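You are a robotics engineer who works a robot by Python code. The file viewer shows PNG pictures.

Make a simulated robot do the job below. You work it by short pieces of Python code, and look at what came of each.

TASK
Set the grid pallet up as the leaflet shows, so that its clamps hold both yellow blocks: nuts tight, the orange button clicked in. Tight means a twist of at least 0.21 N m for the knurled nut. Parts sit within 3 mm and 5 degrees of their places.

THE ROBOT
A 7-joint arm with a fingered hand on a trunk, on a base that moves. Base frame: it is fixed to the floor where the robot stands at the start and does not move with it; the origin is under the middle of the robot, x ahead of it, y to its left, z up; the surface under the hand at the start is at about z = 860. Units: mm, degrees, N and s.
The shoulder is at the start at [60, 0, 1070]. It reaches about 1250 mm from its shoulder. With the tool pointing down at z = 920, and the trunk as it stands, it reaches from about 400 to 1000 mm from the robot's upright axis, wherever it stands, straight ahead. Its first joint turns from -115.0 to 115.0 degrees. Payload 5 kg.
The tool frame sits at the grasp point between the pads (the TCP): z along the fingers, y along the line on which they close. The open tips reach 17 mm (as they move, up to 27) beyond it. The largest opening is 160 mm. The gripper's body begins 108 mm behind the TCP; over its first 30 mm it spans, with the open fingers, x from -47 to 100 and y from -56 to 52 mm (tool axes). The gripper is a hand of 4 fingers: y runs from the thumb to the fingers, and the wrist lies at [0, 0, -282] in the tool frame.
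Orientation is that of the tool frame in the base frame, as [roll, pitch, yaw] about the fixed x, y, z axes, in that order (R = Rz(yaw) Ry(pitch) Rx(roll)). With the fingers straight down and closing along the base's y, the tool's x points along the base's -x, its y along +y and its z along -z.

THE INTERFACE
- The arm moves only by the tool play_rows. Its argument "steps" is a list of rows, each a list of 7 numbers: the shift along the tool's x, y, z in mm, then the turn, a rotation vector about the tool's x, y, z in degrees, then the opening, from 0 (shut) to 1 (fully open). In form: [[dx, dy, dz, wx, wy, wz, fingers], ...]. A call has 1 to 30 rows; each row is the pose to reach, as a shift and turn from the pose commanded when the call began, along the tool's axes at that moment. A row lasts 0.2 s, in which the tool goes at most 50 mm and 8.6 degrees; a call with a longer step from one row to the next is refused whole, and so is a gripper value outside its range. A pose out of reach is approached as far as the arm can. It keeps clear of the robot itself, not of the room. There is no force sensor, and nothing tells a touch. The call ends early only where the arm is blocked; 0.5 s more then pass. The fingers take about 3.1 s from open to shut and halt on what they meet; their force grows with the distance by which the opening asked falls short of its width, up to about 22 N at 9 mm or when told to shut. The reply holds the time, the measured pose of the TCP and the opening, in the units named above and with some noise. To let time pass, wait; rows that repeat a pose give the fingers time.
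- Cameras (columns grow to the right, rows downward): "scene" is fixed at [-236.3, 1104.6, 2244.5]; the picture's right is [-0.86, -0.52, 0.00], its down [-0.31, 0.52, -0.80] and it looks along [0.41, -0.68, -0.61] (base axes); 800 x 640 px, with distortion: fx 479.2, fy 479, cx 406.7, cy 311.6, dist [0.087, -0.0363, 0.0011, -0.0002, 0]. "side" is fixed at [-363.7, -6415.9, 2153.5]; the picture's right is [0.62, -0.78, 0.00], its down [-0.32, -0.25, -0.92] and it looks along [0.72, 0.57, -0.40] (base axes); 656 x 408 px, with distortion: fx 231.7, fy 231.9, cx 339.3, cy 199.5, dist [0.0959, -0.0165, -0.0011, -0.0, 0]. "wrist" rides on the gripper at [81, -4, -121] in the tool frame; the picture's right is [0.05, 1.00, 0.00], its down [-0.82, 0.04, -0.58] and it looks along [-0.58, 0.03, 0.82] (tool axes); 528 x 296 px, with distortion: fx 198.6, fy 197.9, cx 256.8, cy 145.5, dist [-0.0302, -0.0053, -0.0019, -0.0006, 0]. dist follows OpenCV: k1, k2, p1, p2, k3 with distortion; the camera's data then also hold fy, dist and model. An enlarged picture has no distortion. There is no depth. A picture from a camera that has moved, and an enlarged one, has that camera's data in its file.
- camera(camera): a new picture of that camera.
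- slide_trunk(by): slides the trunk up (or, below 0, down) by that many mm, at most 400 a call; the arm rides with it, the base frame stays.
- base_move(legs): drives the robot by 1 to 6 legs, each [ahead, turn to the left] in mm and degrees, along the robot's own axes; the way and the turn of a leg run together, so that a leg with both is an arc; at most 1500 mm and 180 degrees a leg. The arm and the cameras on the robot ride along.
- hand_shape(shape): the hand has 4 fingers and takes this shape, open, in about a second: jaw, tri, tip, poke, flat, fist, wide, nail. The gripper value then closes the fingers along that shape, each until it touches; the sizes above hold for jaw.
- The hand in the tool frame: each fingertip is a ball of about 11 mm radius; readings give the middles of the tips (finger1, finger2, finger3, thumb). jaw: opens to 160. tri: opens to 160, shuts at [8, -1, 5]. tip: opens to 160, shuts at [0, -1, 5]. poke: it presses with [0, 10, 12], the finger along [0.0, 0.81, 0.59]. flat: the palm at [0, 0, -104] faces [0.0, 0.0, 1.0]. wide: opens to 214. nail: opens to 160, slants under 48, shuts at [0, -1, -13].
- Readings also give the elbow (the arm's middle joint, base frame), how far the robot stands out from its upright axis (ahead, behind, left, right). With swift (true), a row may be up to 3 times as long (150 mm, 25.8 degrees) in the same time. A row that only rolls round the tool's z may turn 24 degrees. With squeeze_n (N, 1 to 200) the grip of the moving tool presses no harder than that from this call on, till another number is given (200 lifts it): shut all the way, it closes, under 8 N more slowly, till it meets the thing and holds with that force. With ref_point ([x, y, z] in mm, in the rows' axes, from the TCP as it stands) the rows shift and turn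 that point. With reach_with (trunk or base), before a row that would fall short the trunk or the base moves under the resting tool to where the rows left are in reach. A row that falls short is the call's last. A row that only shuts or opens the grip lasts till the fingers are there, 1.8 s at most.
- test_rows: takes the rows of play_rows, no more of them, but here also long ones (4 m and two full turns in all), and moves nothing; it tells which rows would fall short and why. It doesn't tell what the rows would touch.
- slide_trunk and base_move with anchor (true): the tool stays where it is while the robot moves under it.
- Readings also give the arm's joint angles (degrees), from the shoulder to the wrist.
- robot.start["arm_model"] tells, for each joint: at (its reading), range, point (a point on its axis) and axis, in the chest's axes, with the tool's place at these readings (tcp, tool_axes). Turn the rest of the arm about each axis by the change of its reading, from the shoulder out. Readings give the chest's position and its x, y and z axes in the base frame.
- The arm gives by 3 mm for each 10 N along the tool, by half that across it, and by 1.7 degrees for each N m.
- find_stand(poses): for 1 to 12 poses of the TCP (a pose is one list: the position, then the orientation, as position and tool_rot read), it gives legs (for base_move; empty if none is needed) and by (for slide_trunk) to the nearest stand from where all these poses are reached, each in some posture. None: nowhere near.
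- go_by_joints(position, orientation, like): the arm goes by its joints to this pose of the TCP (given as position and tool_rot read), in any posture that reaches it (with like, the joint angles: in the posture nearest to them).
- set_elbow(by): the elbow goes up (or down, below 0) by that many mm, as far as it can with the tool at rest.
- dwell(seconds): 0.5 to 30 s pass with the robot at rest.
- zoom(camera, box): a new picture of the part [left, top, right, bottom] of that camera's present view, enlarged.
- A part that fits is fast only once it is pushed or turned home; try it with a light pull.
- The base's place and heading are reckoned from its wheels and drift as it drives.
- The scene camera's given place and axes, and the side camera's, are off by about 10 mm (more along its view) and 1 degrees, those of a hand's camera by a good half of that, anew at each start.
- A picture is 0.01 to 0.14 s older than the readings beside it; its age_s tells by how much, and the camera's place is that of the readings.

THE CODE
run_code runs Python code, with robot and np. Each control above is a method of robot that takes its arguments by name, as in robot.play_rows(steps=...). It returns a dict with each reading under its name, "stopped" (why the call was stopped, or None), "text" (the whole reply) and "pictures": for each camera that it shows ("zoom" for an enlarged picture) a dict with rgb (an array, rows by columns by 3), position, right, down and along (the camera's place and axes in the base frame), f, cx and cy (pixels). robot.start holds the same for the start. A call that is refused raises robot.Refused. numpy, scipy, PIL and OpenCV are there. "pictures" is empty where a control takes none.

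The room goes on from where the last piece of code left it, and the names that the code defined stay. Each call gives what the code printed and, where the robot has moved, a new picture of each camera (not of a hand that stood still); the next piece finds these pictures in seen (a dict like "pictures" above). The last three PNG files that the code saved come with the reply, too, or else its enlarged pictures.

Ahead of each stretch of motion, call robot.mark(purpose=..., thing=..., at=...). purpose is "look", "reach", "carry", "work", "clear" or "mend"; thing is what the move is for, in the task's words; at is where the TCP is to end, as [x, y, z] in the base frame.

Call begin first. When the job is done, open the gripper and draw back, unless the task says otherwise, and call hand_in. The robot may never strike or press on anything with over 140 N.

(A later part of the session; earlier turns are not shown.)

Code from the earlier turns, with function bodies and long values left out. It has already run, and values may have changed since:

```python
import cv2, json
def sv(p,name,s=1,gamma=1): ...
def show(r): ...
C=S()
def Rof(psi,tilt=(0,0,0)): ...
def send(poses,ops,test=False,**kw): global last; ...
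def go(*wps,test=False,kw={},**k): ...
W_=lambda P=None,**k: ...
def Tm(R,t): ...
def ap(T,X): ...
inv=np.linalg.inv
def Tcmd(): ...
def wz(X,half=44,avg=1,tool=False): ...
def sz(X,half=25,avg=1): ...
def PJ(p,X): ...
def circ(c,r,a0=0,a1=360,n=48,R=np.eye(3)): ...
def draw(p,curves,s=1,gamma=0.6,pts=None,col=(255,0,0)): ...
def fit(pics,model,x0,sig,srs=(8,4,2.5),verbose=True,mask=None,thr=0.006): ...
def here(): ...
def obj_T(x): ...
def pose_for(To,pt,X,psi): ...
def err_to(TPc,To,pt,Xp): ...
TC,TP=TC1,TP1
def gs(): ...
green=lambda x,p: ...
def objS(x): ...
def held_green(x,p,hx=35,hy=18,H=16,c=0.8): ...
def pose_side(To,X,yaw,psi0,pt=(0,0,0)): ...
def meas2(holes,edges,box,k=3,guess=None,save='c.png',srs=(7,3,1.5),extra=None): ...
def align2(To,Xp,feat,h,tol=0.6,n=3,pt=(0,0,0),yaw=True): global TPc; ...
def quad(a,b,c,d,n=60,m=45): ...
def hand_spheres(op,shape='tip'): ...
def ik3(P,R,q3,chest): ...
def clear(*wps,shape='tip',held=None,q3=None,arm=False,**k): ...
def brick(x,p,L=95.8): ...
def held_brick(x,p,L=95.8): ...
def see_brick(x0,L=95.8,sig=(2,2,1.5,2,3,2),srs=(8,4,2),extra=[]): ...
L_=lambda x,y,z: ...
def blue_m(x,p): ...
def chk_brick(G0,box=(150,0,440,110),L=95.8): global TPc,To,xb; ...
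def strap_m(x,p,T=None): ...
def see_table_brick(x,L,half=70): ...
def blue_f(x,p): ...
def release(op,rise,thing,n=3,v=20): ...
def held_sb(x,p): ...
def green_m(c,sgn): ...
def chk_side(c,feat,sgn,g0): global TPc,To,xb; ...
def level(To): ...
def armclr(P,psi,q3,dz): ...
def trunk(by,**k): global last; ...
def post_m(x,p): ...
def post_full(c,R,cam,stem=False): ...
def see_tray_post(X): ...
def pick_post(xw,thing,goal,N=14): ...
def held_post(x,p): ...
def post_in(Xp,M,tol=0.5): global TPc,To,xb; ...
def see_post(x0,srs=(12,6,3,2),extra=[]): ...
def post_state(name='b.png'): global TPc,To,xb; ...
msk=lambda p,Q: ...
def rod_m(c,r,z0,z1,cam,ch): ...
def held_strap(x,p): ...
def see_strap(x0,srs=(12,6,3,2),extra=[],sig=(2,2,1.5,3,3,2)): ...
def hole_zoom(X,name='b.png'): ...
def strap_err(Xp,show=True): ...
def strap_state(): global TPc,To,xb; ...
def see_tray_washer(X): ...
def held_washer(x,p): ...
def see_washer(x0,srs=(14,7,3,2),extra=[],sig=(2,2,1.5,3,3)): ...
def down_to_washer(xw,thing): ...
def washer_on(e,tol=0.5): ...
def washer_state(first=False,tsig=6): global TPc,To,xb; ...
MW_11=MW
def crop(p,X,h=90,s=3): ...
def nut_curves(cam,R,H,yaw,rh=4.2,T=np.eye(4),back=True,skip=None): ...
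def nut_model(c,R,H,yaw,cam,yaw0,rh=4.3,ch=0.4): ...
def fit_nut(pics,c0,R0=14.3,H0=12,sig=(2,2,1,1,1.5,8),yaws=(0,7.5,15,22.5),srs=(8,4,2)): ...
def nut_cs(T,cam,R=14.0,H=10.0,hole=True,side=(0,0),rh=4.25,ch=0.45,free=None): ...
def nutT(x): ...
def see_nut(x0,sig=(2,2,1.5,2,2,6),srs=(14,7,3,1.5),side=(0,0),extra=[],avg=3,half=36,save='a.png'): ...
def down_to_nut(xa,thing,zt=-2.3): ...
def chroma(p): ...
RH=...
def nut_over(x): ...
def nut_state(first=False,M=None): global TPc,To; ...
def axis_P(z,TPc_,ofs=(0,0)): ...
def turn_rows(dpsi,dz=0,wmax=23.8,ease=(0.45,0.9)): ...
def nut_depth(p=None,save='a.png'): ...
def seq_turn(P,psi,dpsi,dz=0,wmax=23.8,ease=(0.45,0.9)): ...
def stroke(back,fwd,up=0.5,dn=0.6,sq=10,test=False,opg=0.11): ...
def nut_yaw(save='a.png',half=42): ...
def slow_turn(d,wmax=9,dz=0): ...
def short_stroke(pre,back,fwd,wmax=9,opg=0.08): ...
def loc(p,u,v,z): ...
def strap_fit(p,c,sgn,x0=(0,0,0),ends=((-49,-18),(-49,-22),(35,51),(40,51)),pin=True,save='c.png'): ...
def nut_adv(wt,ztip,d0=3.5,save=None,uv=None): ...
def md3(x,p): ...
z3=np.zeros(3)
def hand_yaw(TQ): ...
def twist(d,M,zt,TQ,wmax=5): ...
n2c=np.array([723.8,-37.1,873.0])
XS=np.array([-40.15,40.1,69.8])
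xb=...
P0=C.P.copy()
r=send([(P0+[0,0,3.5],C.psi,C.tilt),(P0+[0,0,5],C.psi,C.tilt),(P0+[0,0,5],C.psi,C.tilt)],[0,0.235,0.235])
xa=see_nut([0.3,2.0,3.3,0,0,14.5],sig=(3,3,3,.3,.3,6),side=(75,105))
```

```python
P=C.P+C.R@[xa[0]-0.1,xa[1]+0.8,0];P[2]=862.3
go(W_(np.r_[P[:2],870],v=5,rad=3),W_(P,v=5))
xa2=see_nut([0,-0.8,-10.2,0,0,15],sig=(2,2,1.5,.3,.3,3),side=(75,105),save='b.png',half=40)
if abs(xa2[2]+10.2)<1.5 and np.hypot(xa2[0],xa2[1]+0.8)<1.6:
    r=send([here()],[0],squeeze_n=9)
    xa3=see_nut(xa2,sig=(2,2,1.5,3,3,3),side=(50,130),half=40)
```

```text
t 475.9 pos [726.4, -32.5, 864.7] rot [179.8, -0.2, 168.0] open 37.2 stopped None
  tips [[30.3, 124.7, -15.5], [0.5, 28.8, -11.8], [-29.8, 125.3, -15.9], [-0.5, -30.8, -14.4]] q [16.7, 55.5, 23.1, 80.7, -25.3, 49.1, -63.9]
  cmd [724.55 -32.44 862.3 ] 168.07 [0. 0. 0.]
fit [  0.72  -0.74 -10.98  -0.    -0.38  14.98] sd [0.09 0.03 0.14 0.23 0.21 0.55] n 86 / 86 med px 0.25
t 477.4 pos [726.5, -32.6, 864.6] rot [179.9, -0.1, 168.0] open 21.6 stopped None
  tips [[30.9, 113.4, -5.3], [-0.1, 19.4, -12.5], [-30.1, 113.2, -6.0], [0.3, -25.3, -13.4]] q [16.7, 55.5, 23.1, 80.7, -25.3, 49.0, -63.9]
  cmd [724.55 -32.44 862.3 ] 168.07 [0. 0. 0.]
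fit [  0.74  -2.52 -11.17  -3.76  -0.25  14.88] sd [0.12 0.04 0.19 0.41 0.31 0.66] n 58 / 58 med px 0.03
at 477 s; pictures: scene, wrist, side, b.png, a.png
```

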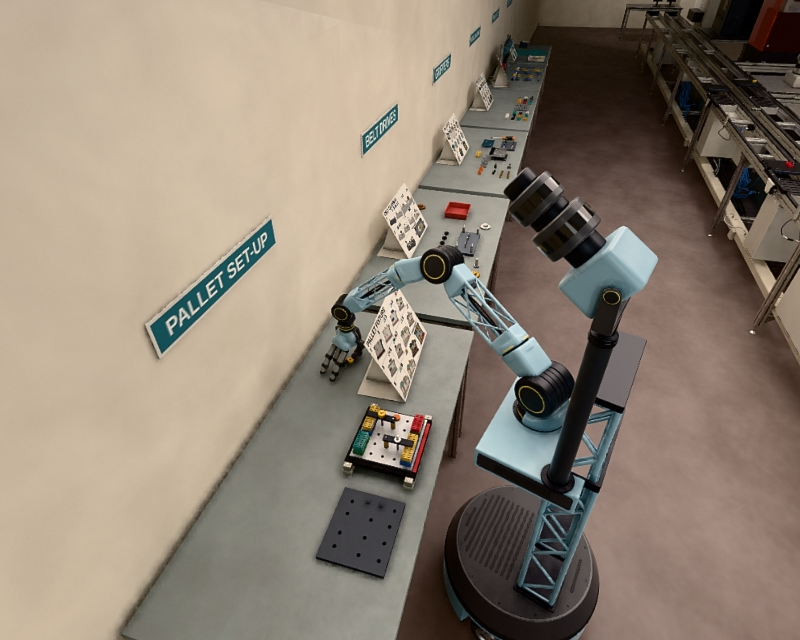

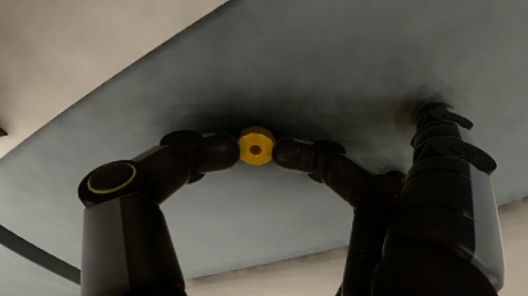

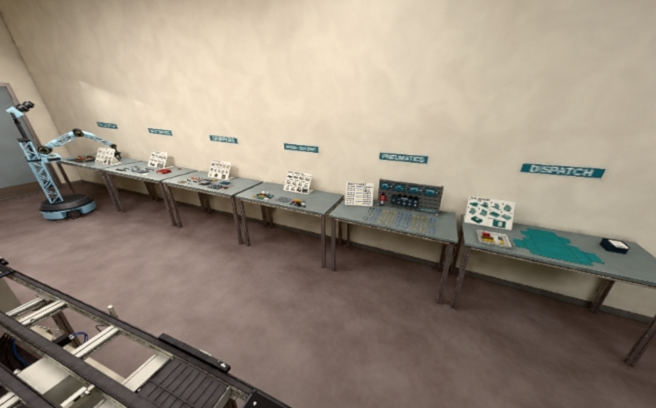

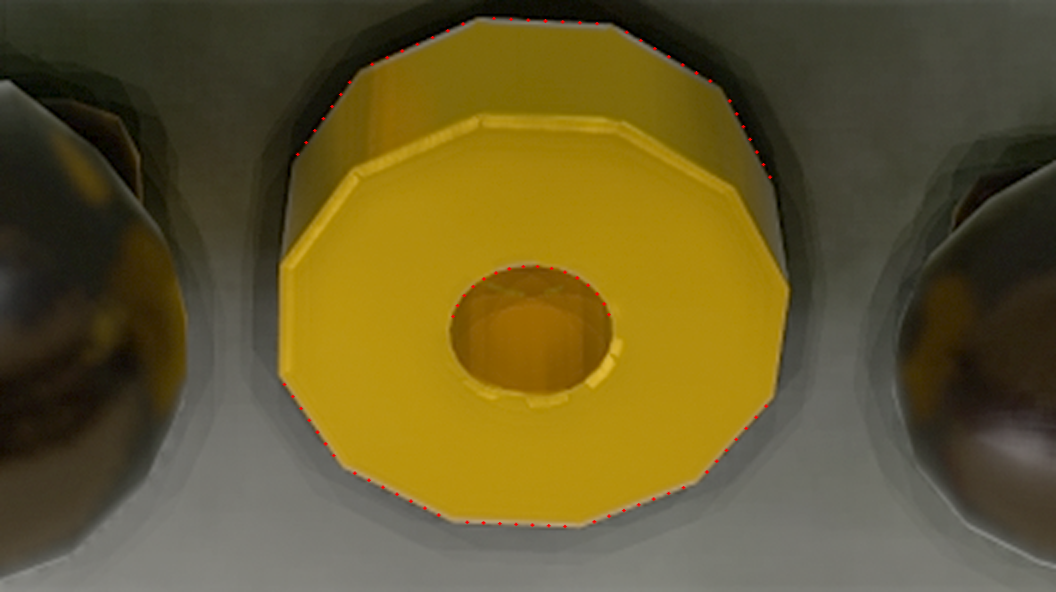

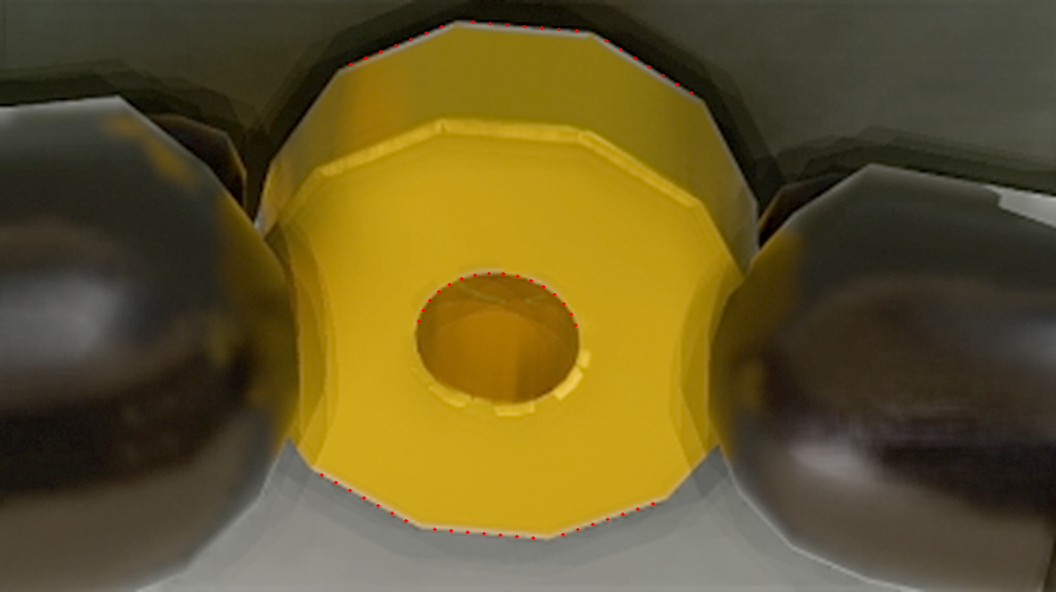

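```python
robot.mark(purpose='carry',thing='second knurled nut',at=(L_(-40,40,62)).tolist())
P0=C.P.copy();r=send([(P0+[0,0,z],C.psi,C.tilt) for z in (3,8,16,24,30,33)],[0]*6)
def held_nut(x0,zs=0.3,save='a.png',extra=[]):
    wa=wz(np.array(x0[:3])+[0,0,4],40,3,tool=True);pc=chroma(dict(wa,T=TC));T0=nutT(x0)
    md=lambda x,p:nut_cs(nutT(x),TC[:3,3],side=(50,130),free=T0,hole=False,R=RH[0],H=RH[1])
    x=fit([pc],md,x0,[2,2,zs,4,4,3],srs=(10,5,2,1.5))
    if save: sv(draw(wa,nut_over(x)+extra,2,0.6),save)
    return x
xb=held_nut(xa3,zs=2)
sv(sz(C.P,12,3),'b.png',1.2,0.7)
```

```text
t 479.0 pos [726.0, -31.5, 899.7] rot [179.8, -0.1, 168.0] open 19.0 stopped None
  tips [[30.0, 95.5, 4.4], [0.6, 18.4, -12.8], [-30.2, 94.0, 4.9], [0.3, -25.3, -13.4]] q [17.1, 53.1, 23.8, 80.8, -24.4, 51.3, -64.4]
  cmd [724.55 -32.44 895.3 ] 168.07 [0. 0. 0.]
fit [ 0.46 -3.2  -8.73 -8.24  0.4  14.85] sd [0.32 0.09 0.64 0.77 1.2  0.77] n 42 / 42 med px 0.19
at 479 s; pictures: scene, wrist, side, a.png, b.png
```

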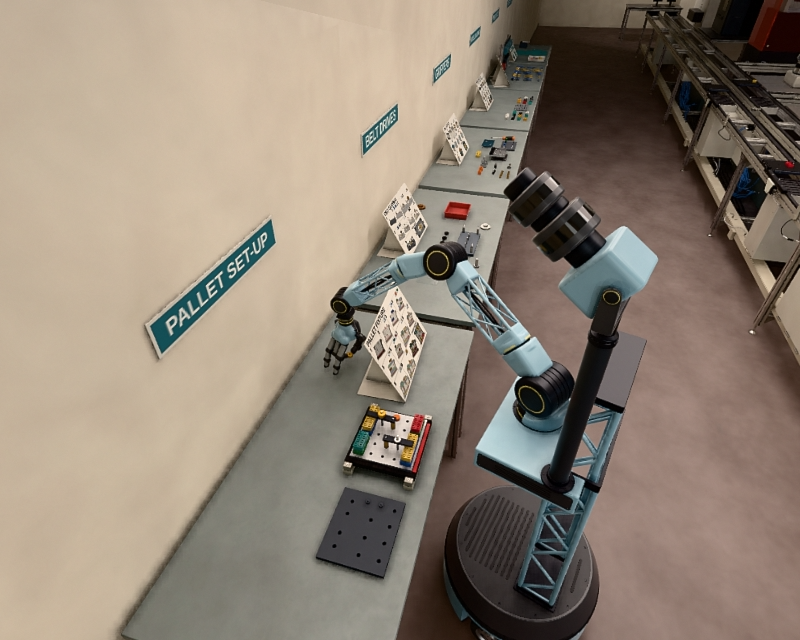

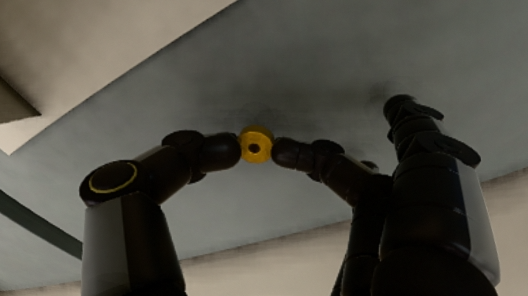

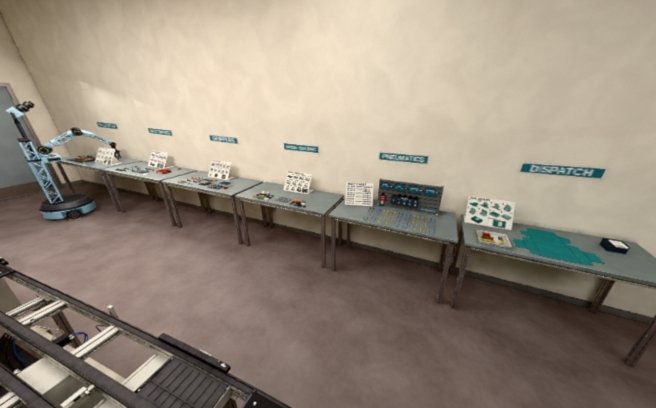

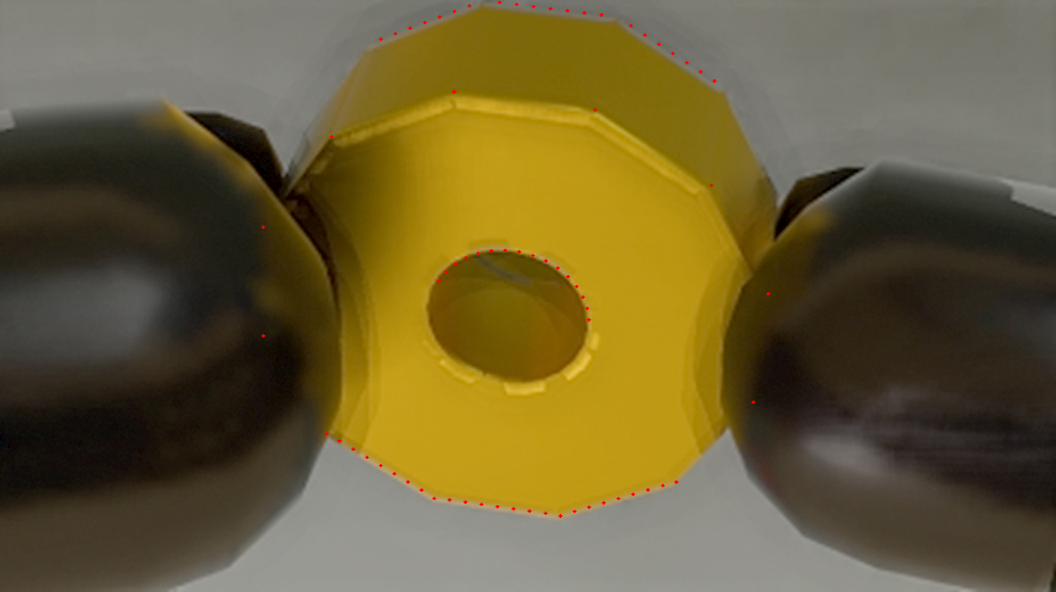

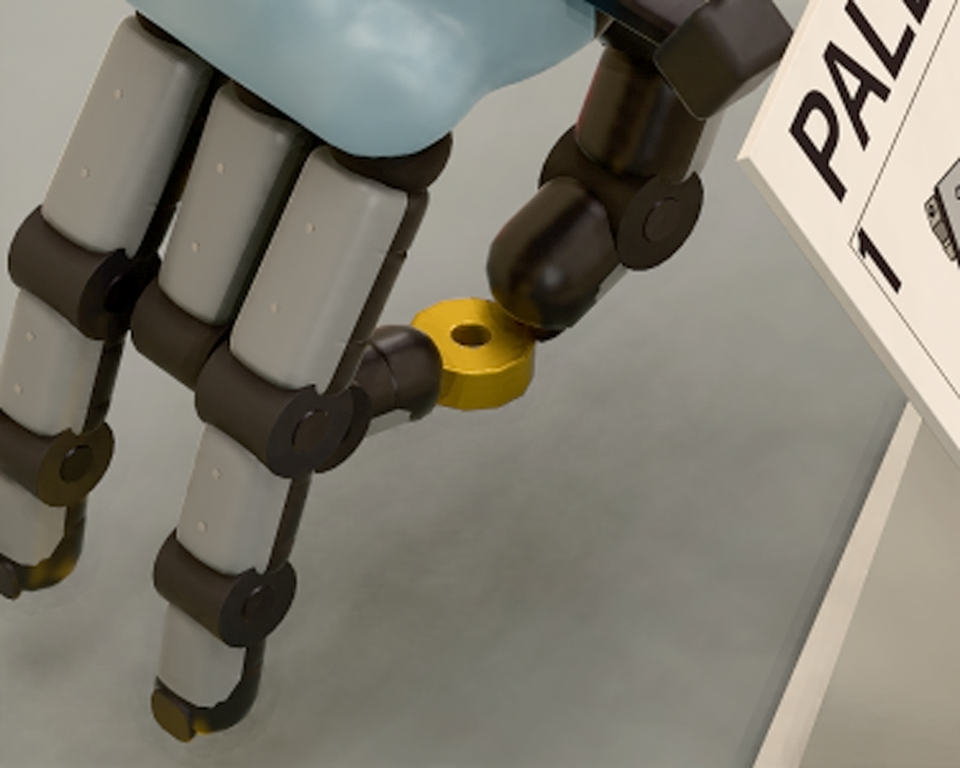

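```python
wa0=wz([0.5,-3,-4],40,3,tool=True)
r=robot.dwell(seconds=1.5);last=r;show(r)
wa1=wz([0.5,-3,-4],40,3,tool=True)
for w_ in (wa0,wa1):
    pc=chroma(dict(w_,T=TC));T0=nutT(xb)
    md=lambda x,p:nut_cs(nutT(x),TC[:3,3],side=(50,130),free=T0,hole=False,R=RH[0],H=RH[1])
    x=fit([pc],md,xb,[2,2,1,8,4,3],srs=(6,3,2,1.5))
d=np.abs(wa0['rgb'].astype(int)-wa1['rgb']).astype(np.uint8)*4
sv(np.vstack([draw(wa1,[],2,0.5),cv2.resize(d,None,fx=2,fy=2)]),'a.png')
```

```text
t 480.5 pos [726.0, -31.4, 899.3] rot [179.8, -0.2, 168.0] open 19.0 stopped None
  tips [[30.0, 94.9, 5.3], [0.6, 18.4, -12.8], [-30.0, 94.7, 4.2], [0.3, -25.3, -13.4]] q [17.1, 53.2, 23.8, 80.7, -24.4, 51.3, -64.4]
fit [ 0.38 -3.23 -8.54 -8.35  0.05 14.87] sd [0.28 0.09 0.56 0.81 1.1  0.75] n 42 / 42 med px 0.08
fit [ 0.38 -3.24 -8.51 -8.52 -0.1  14.88] sd [0.27 0.09 0.55 0.8  1.07 0.74] n 42 / 42 med px 0.01
at 480 s; pictures: scene, wrist, side, a.png
```

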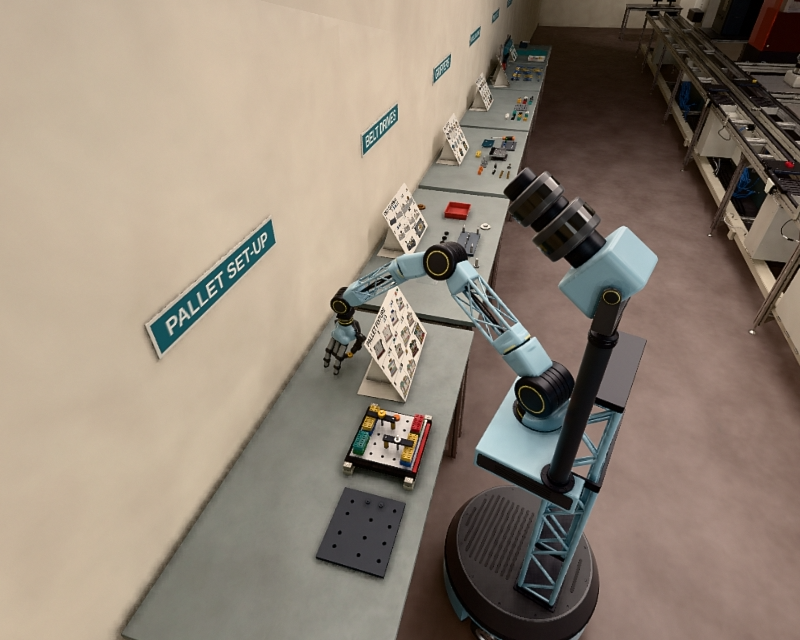

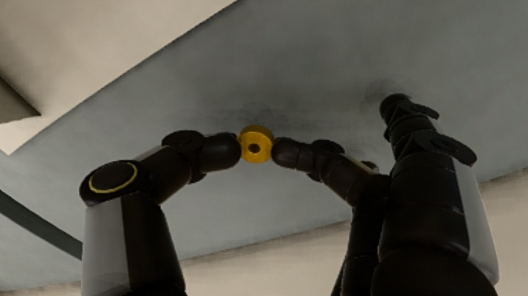

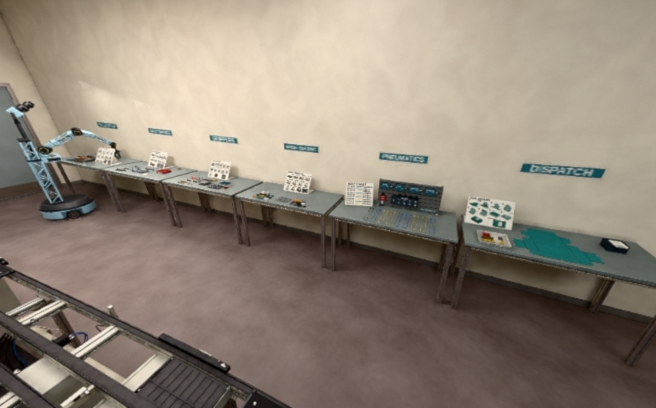

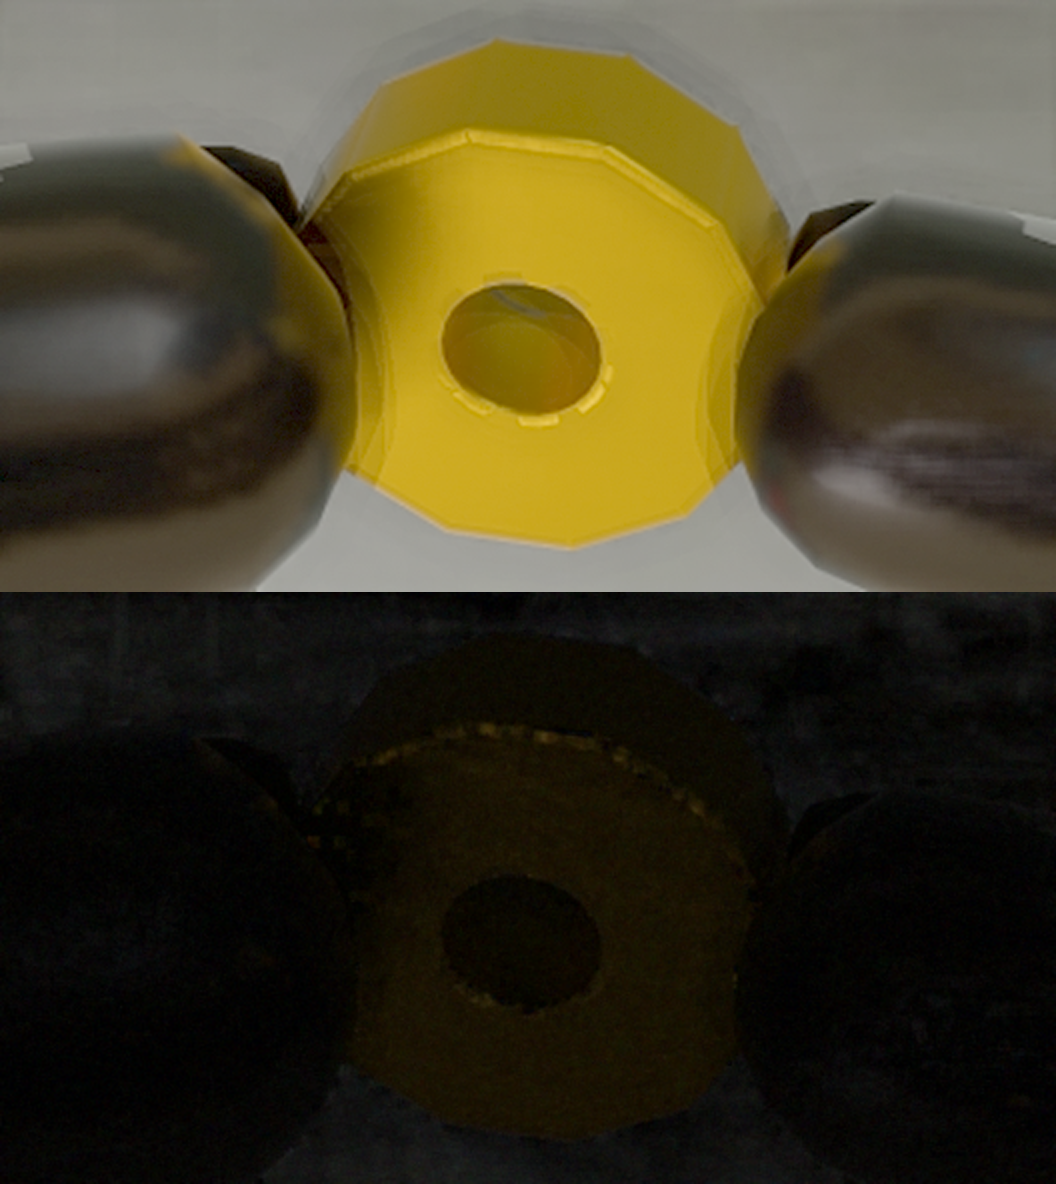

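```python
xb=x;To=obj_T(xb)
tg=pose_for(To,(0,0,-14),L_(XS[0],XS[1],XS[2]+3.5)-[0.9,0.4,2.2],195.5);print(tg)
wps=[W_(L_(312,-320,45),rad=50),W_(L_(310,-140,90),psi=175,rad=90),W_(L_(110,10,118),psi=190,tilt=tg['tilt'],rad=80),W_(tg['P']+[0,0,28],psi=195.5,rad=18),W_(tg['P'],v=10)]
clear(*wps,shape='nail',held=(19,),arm=True)
go(*wps,test=True)
```

```text
{'P': array([304.54, 262.83, 989.42]), 'psi': 195.5, 'tilt': array([ 8.52,  0.1 , -0.  ])}
21 rows {'leaflet': (52, 5, [85.0, -5.0, -125.0]), 'stud11': (12, 20, [0.0, -22.0, -14.0]), 'stud33': (56, 14, [0.0, -30.0, -18.0]), 'postA': (43, 20, [0.0, 20.0, -12.0]), 'postB': (62, 20, [0.0, -42.0, -25.0]), 'wall': (79, 3), 'arm': (66, 0, [17.0, 53.0, 24.0, 81.0, -24.0, 52.0, -64.0])} fingers at end 0
21 every row is in reach
fingertips at the last pose, as now bent (base frame): [[252.0, 345.0, 972.0], [301.0, 282.0, 1000.0], [310.0, 361.0, 973.0], [312.0, 242.0, 1009.0]]
at 480 s; pictures: scene, wrist, side
```

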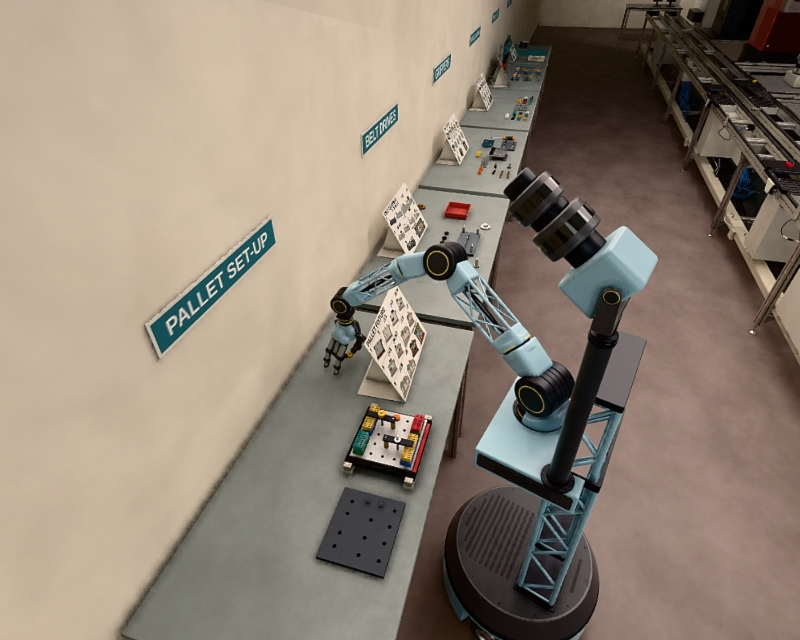

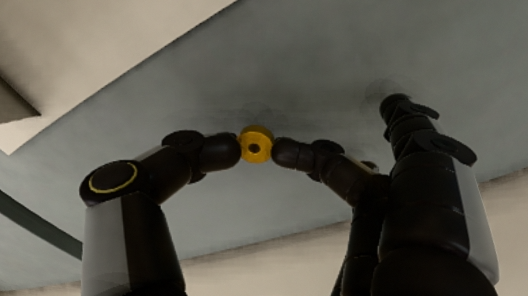

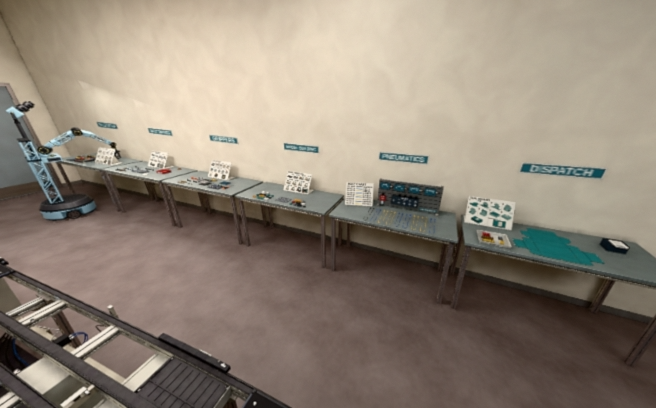

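```python
r=go(*wps,v=38,acc=11)
TPc=meas2(**MW_11,guess=TP@Tm(np.eye(3),[-0.3,-0.2,-2]),save='c.png')
x2=held_nut(xb,zs=0.5,extra=[circ(ap(TPc,XS),3.0,n=24)])
To=obj_T(x2);print(err_to(TPc,To,(0,0,-14),XS),err_to(TPc,obj_T(xb),(0,0,-14),XS))
```

```text
t 485.5 pos [304.9, 263.2, 991.1] rot [-171.7, -0.1, -164.4] open 19.0 stopped None
  tips [[30.0, 94.9, 5.3], [0.6, 18.4, -12.8], [-30.0, 94.7, 4.6], [0.3, -25.3, -13.4]] q [-10.3, 19.4, 33.8, 131.1, -28.5, 40.3, -39.4]
  cmd [304.54 262.83 989.42] 195.5 [8.52 0.1  0.  ]
fit [-0.74 -0.62  0.93 -0.14 -0.12 -0.06] sd [0.05 0.04 0.11 0.07 0.15 0.04] n 170 / 174 med px 0.01
fit [  0.54  -3.41  -8.46 -12.69  -3.78  16.43] sd [0.15 0.12 0.34 1.12 0.95 0.93] n 42 / 42 med px 0.24
[0.91 1.31 2.6 ] [0.18 0.46 2.56]
at 486 s; pictures: scene, wrist, side, c.png, a.png
```

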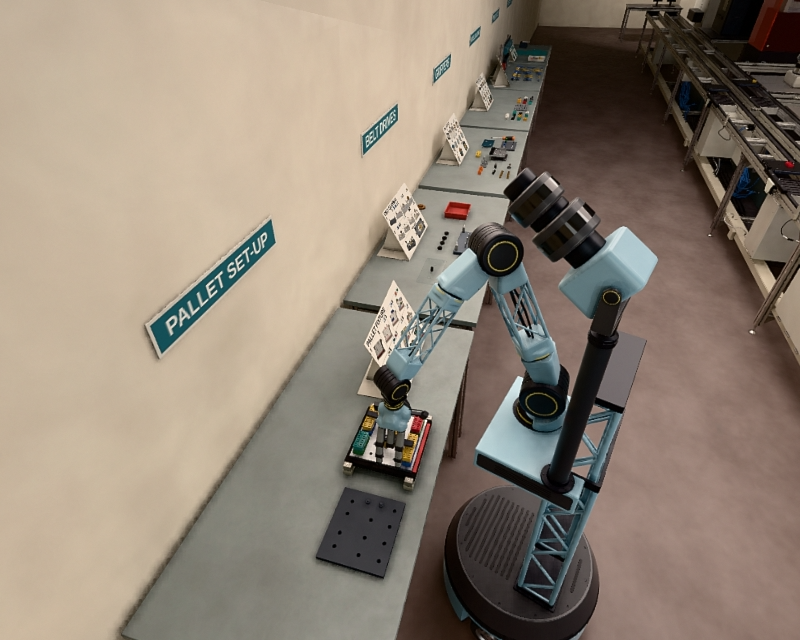

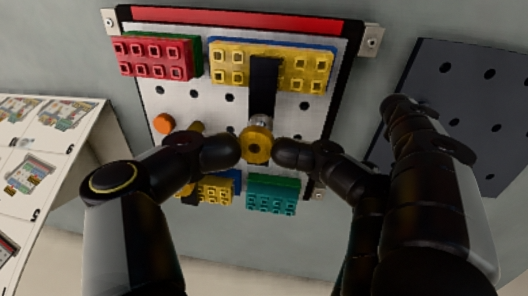

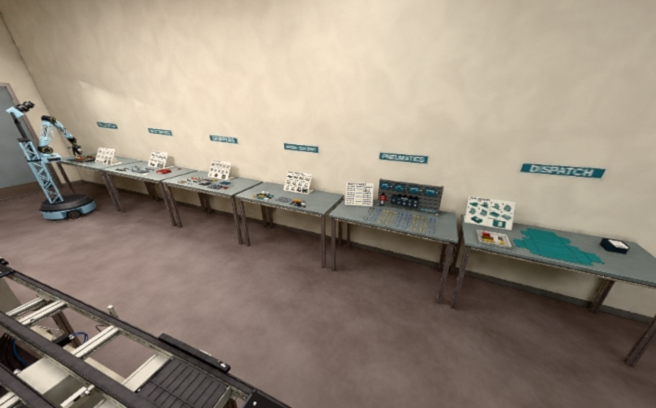

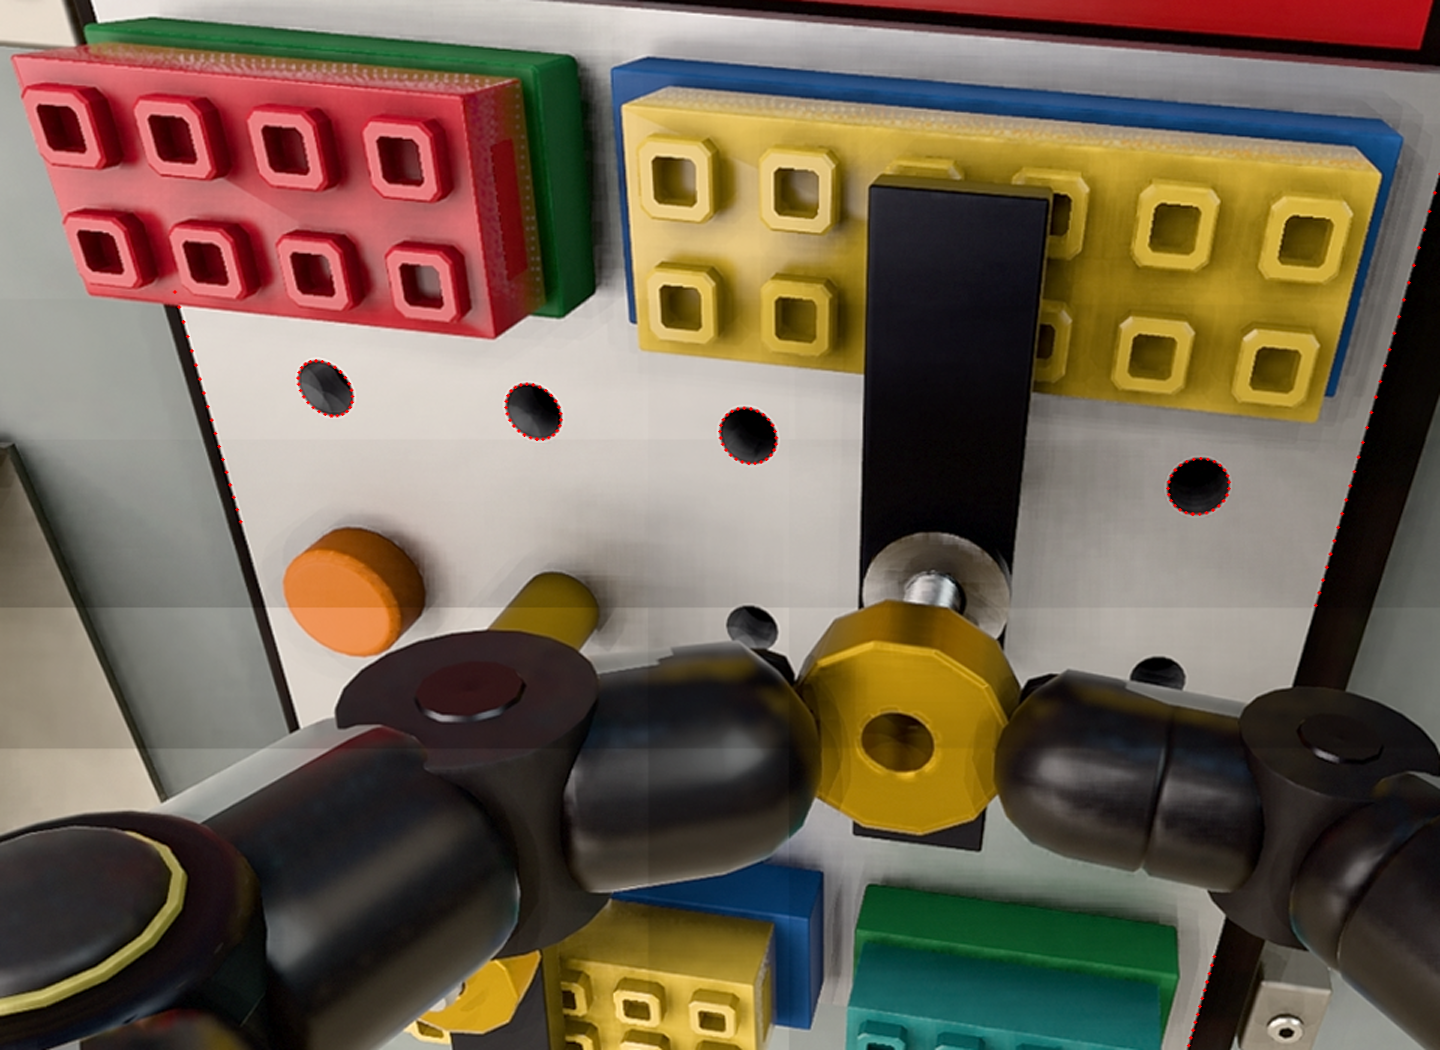

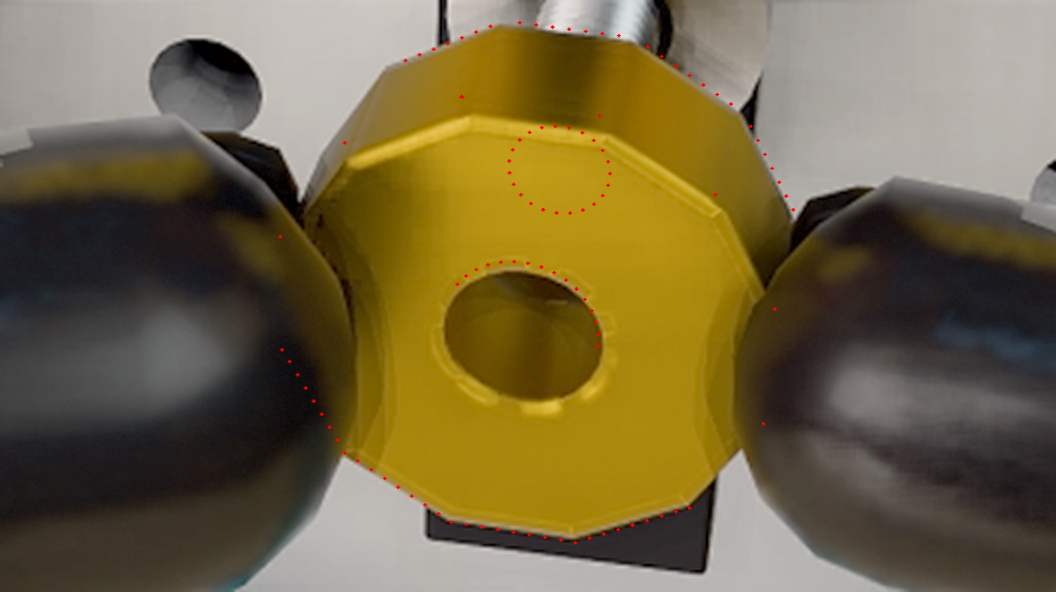

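```python
def nut_state2():
    global TPc
    TPc=meas2(**MW_11,guess=TPc,save=None)
    wa=wz([0.5,-3,-4],40,3,tool=True)
    sv(draw(wa,nut_over(xb)+[circ(ap(TPc,XS),3.0,n=24)],2,0.6),'a.png')
    e=err_to(TPc,obj_T(xb),(0,0,-14),XS);print('nut bottom err',e,'pallet in cmd',ap(inv(TP),TPc[:3,3]));return e
d=TP[:3,:3]@[-0.05,-0.25,0]
go(W_(C.P+d+[0,0,-1.5],v=2,rad=0.5),W_(C.P+d+[0,0,-8.5],v=2));e=nut_state2()
```

```text
t 486.9 pos [303.9, 264.6, 980.6] rot [-171.7, -0.1, -164.4] open 18.5 stopped None
  tips [[30.0, 94.9, 5.3], [0.6, 18.4, -12.8], [-30.0, 94.7, 4.6], [0.3, -25.3, -13.4]] q [-11.0, 20.3, 33.1, 131.4, -29.7, 39.2, -38.3]
  cmd [304.56 262.58 980.92] 195.5 [8.52 0.1  0.  ]
fit [-0.07 -0.03  0.81 -0.06 -0.03 -0.02] sd [0.05 0.04 0.11 0.06 0.15 0.04] n 163 / 174 med px 0.01
nut bottom err [ 0.2   0.18 -6.69] pallet in cmd [-1.11 -0.85 -0.26]
at 487 s; pictures: scene, wrist, side, a.png
```

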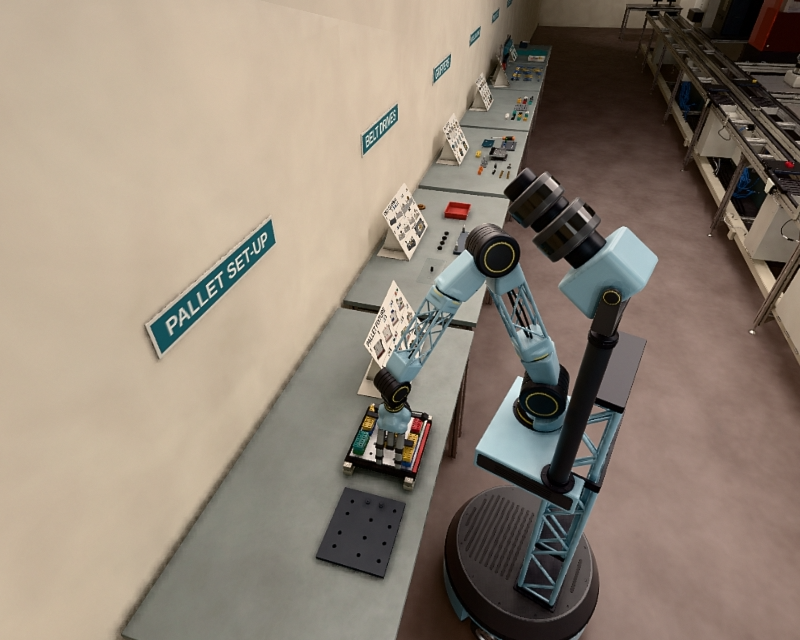

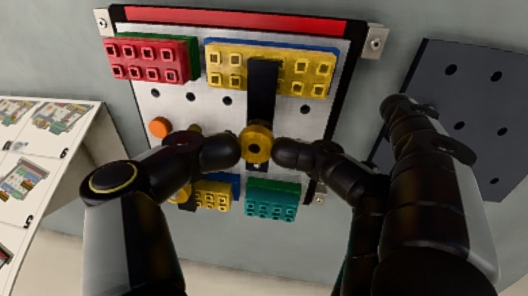

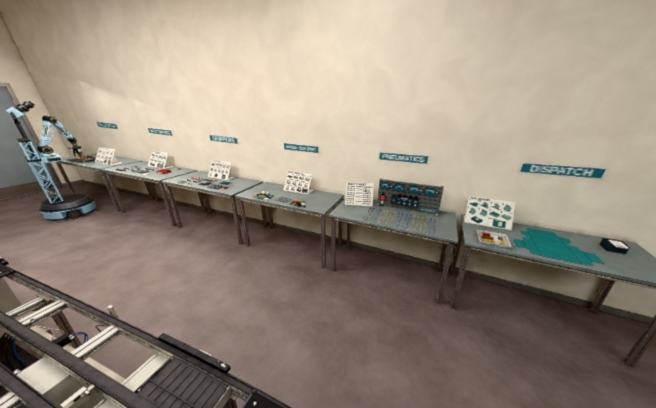

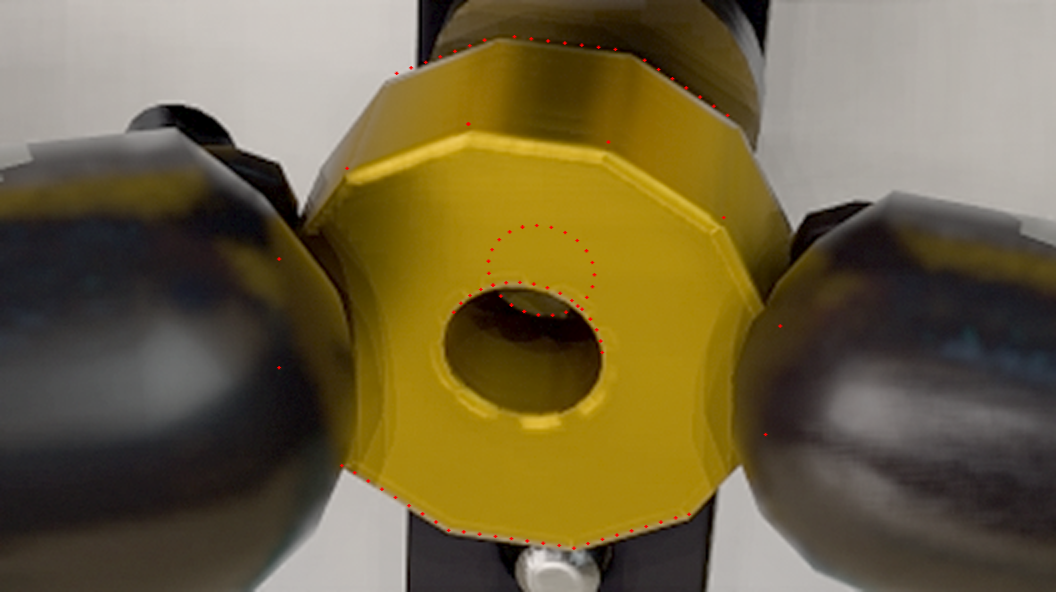

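```python
go(W_(C.P+[0,0,-(13.0+e[2])],v=3));e=nut_state2()
import shutil;shutil.copy('a.png','b.png')
up=ap(TPc,[XS[0],XS[1],103.0])
robot.mark(purpose='clear',thing='second knurled nut',at=up.tolist())
P0=C.P.copy();t0_=C.tilt.copy()
poses=[here()]+[(np.r_[P0[:2]+(up-P0)[:2]*s,P0[2]+(up-P0)[2]*u],C.psi,t0_*(1-s)) for u,s in ((0.1,0),(0.35,0.1),(0.65,0.45),(0.9,0.85),(1,1))]
r=send(poses,[0.24,0.26,0.28,0.3,0.3,0.3])
TPc=meas2(**MW_11,guess=TPc,save=None)
pI=dict(wz(ap(TPc,[-40,40,64]),34,3),T=TC);t0=ap(inv(Tcmd())@TPc,XS);print(t0)
y=nut_adv(pI,t0[2],0,save='a.png',uv=PJ(pI,np.array([t0]))[0]);print('nut in room',(hand_yaw(TPc)+y[1])%30)
```

```text
t 487.7 pos [305.5, 263.7, 977.6] rot [-171.7, -0.1, -164.4] open 18.4 stopped None
  tips [[30.0, 94.9, 5.3], [0.6, 18.4, -12.8], [-30.0, 94.7, 4.6], [0.3, -24.3, -14.8]] q [-11.4, 20.9, 32.6, 131.6, -30.5, 38.7, -37.5]
  cmd [304.56 262.58 974.61] 195.5 [8.52 0.1  0.  ]
fit [ 0.26  0.16 -0.71  0.04  0.   -0.  ] sd [0.05 0.04 0.12 0.06 0.16 0.04] n 158 / 174 med px 0.01
nut bottom err [ -0.08   0.08 -12.31] pallet in cmd [-0.85 -0.7  -0.97]
t 490.4 pos [306.9, 260.0, 1015.9] rot [-179.8, 0.1, -164.4] open 48.3 stopped None
  tips [[30.3, 122.8, -13.3], [0.2, 33.7, -12.3], [-29.9, 123.5, -16.0], [0.8, -35.7, -14.2]] q [2.0, 15.6, 41.2, 132.5, -17.5, 36.9, -53.3]
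  cmd [ 304.68  260.65 1015.02] 195.5 [0. 0. 0.]
fit [-0.63  2.19  0.59  0.44 -0.   -0.18] sd [0.05 0.05 0.12 0.08 0.14 0.04] n 174 / 174 med px 0.09
[ 0.43  1.69 32.31]
axis [0.19 1.65] tip above -1.01 yaw 15.4 R 14.12 res -0.60
nut in room 1.1821777440935648
at 490 s; pictures: scene, wrist, side, b.png, a.png
```

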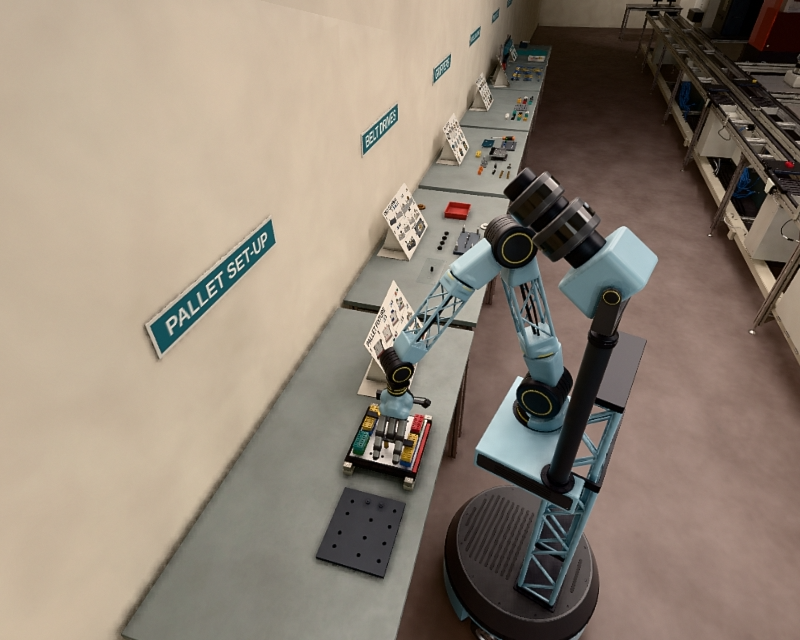

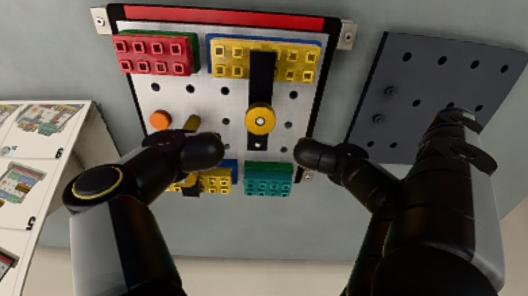

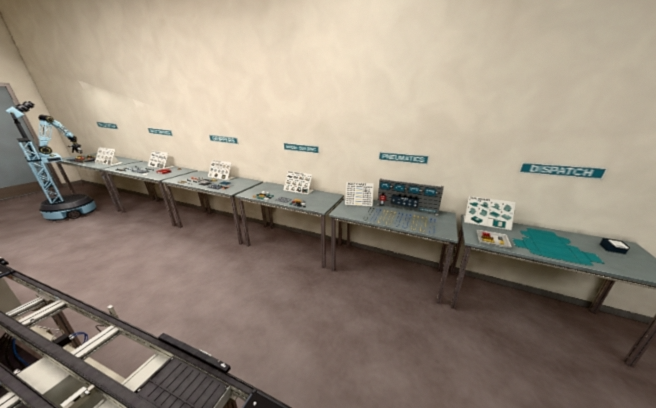

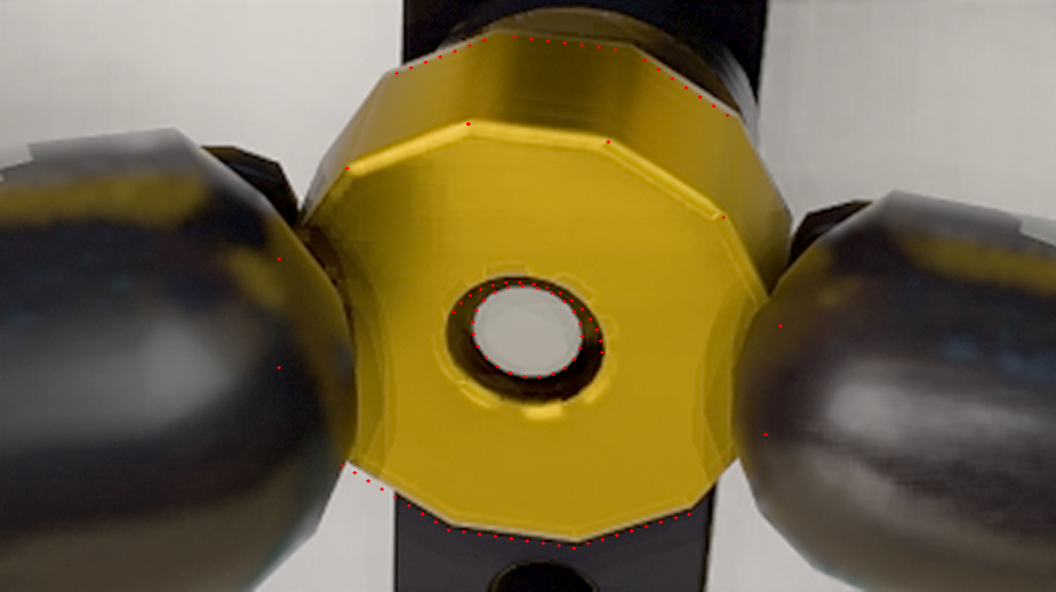

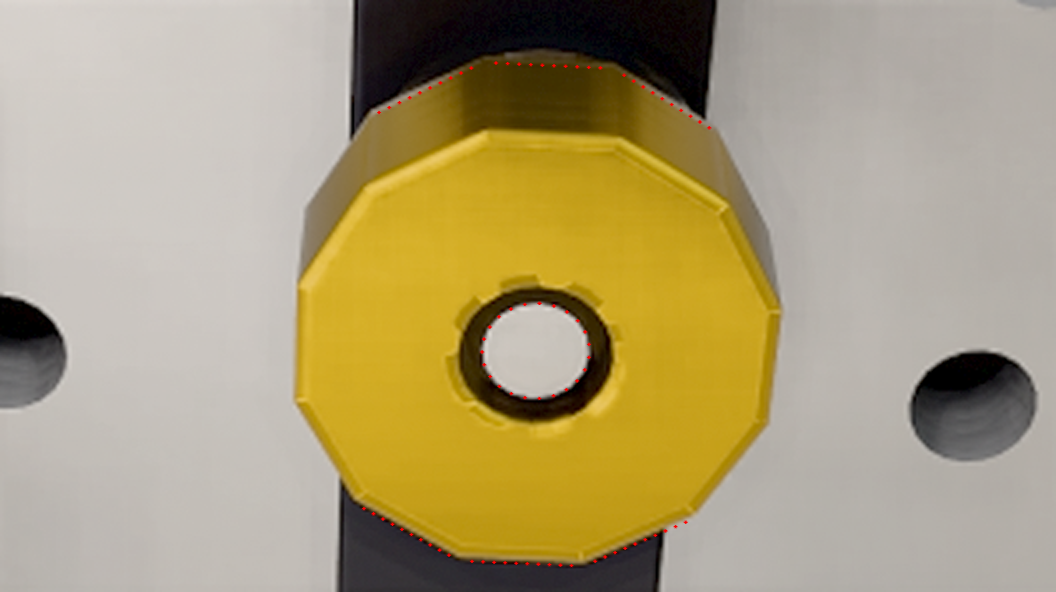

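```python
print(last["joints allow a turn about the tool's z of"])
Pg=ap(TPc,[XS[0]-0.0,XS[1],70.0]);print(Pg)
for ps in (346.2,361,376.2):
    a=seq_turn(C.P,C.psi,ps-C.psi,0);a=a+[(Pg,ps,z3)]
    print(ps,send(a,[0.235]*len(a),test=True)['text'])
chest=np.array(last['chest position'])
for q3 in (20,40,60,80,100): print(q3,ik3(Pg,Rof(346.2),q3,chest)[0].round(),ik3(Pg,Rof(346.2),q3,chest)[1][3].round())
```

```text
[250.0, -170.0]
[303.81 262.16 982.91]
346.2 every row is in reach
fingertips at the last pose, as now bent (base frame): [[305.0, 136.0, 998.0], [297.0, 230.0, 997.0], [247.0, 150.0, 1000.0], [314.0, 298.0, 999.0]]
361 every row is in reach
fingertips at the last pose, as now bent (base frame): [[337.0, 140.0, 998.0], [306.0, 229.0, 997.0], [277.0, 138.0, 1000.0], [305.0, 299.0, 999.0]]
376.2 would fall short: row 10 (row 10: joint 6, 7 at its end (1 is at the shoulder); short by 22.0 mm and 3.0 degrees; another posture of the arm reaches the last pose; with reach_with the robot looks for a place from which the rows are in reach)
fingertips at the last pose, as now bent (base frame): [[368.0, 153.0, 998.0], [315.0, 230.0, 997.0], [311.0, 135.0, 1000.0], [295.0, 297.0, 999.0]]
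20 [-17.  16.  20. 134. -11.  31. 150.] [ 107.   70. 1637.]
40 [  0.  20.  40. 134. -23.  33. 162.] [ 138.   30. 1629.]
60 [ 16.  27.  60. 134. -39.  39. 177.] [ 188.  -31. 1604.]
80 [ 28.  46.  80. 134. -60.  55. 196.] [ 284. -130. 1509.]
100 [ 81. -46. 100. 134.  60.  55.  82.] [ -74.  370. 1509.]
at 490 s; pictures: scene, wrist, side
```

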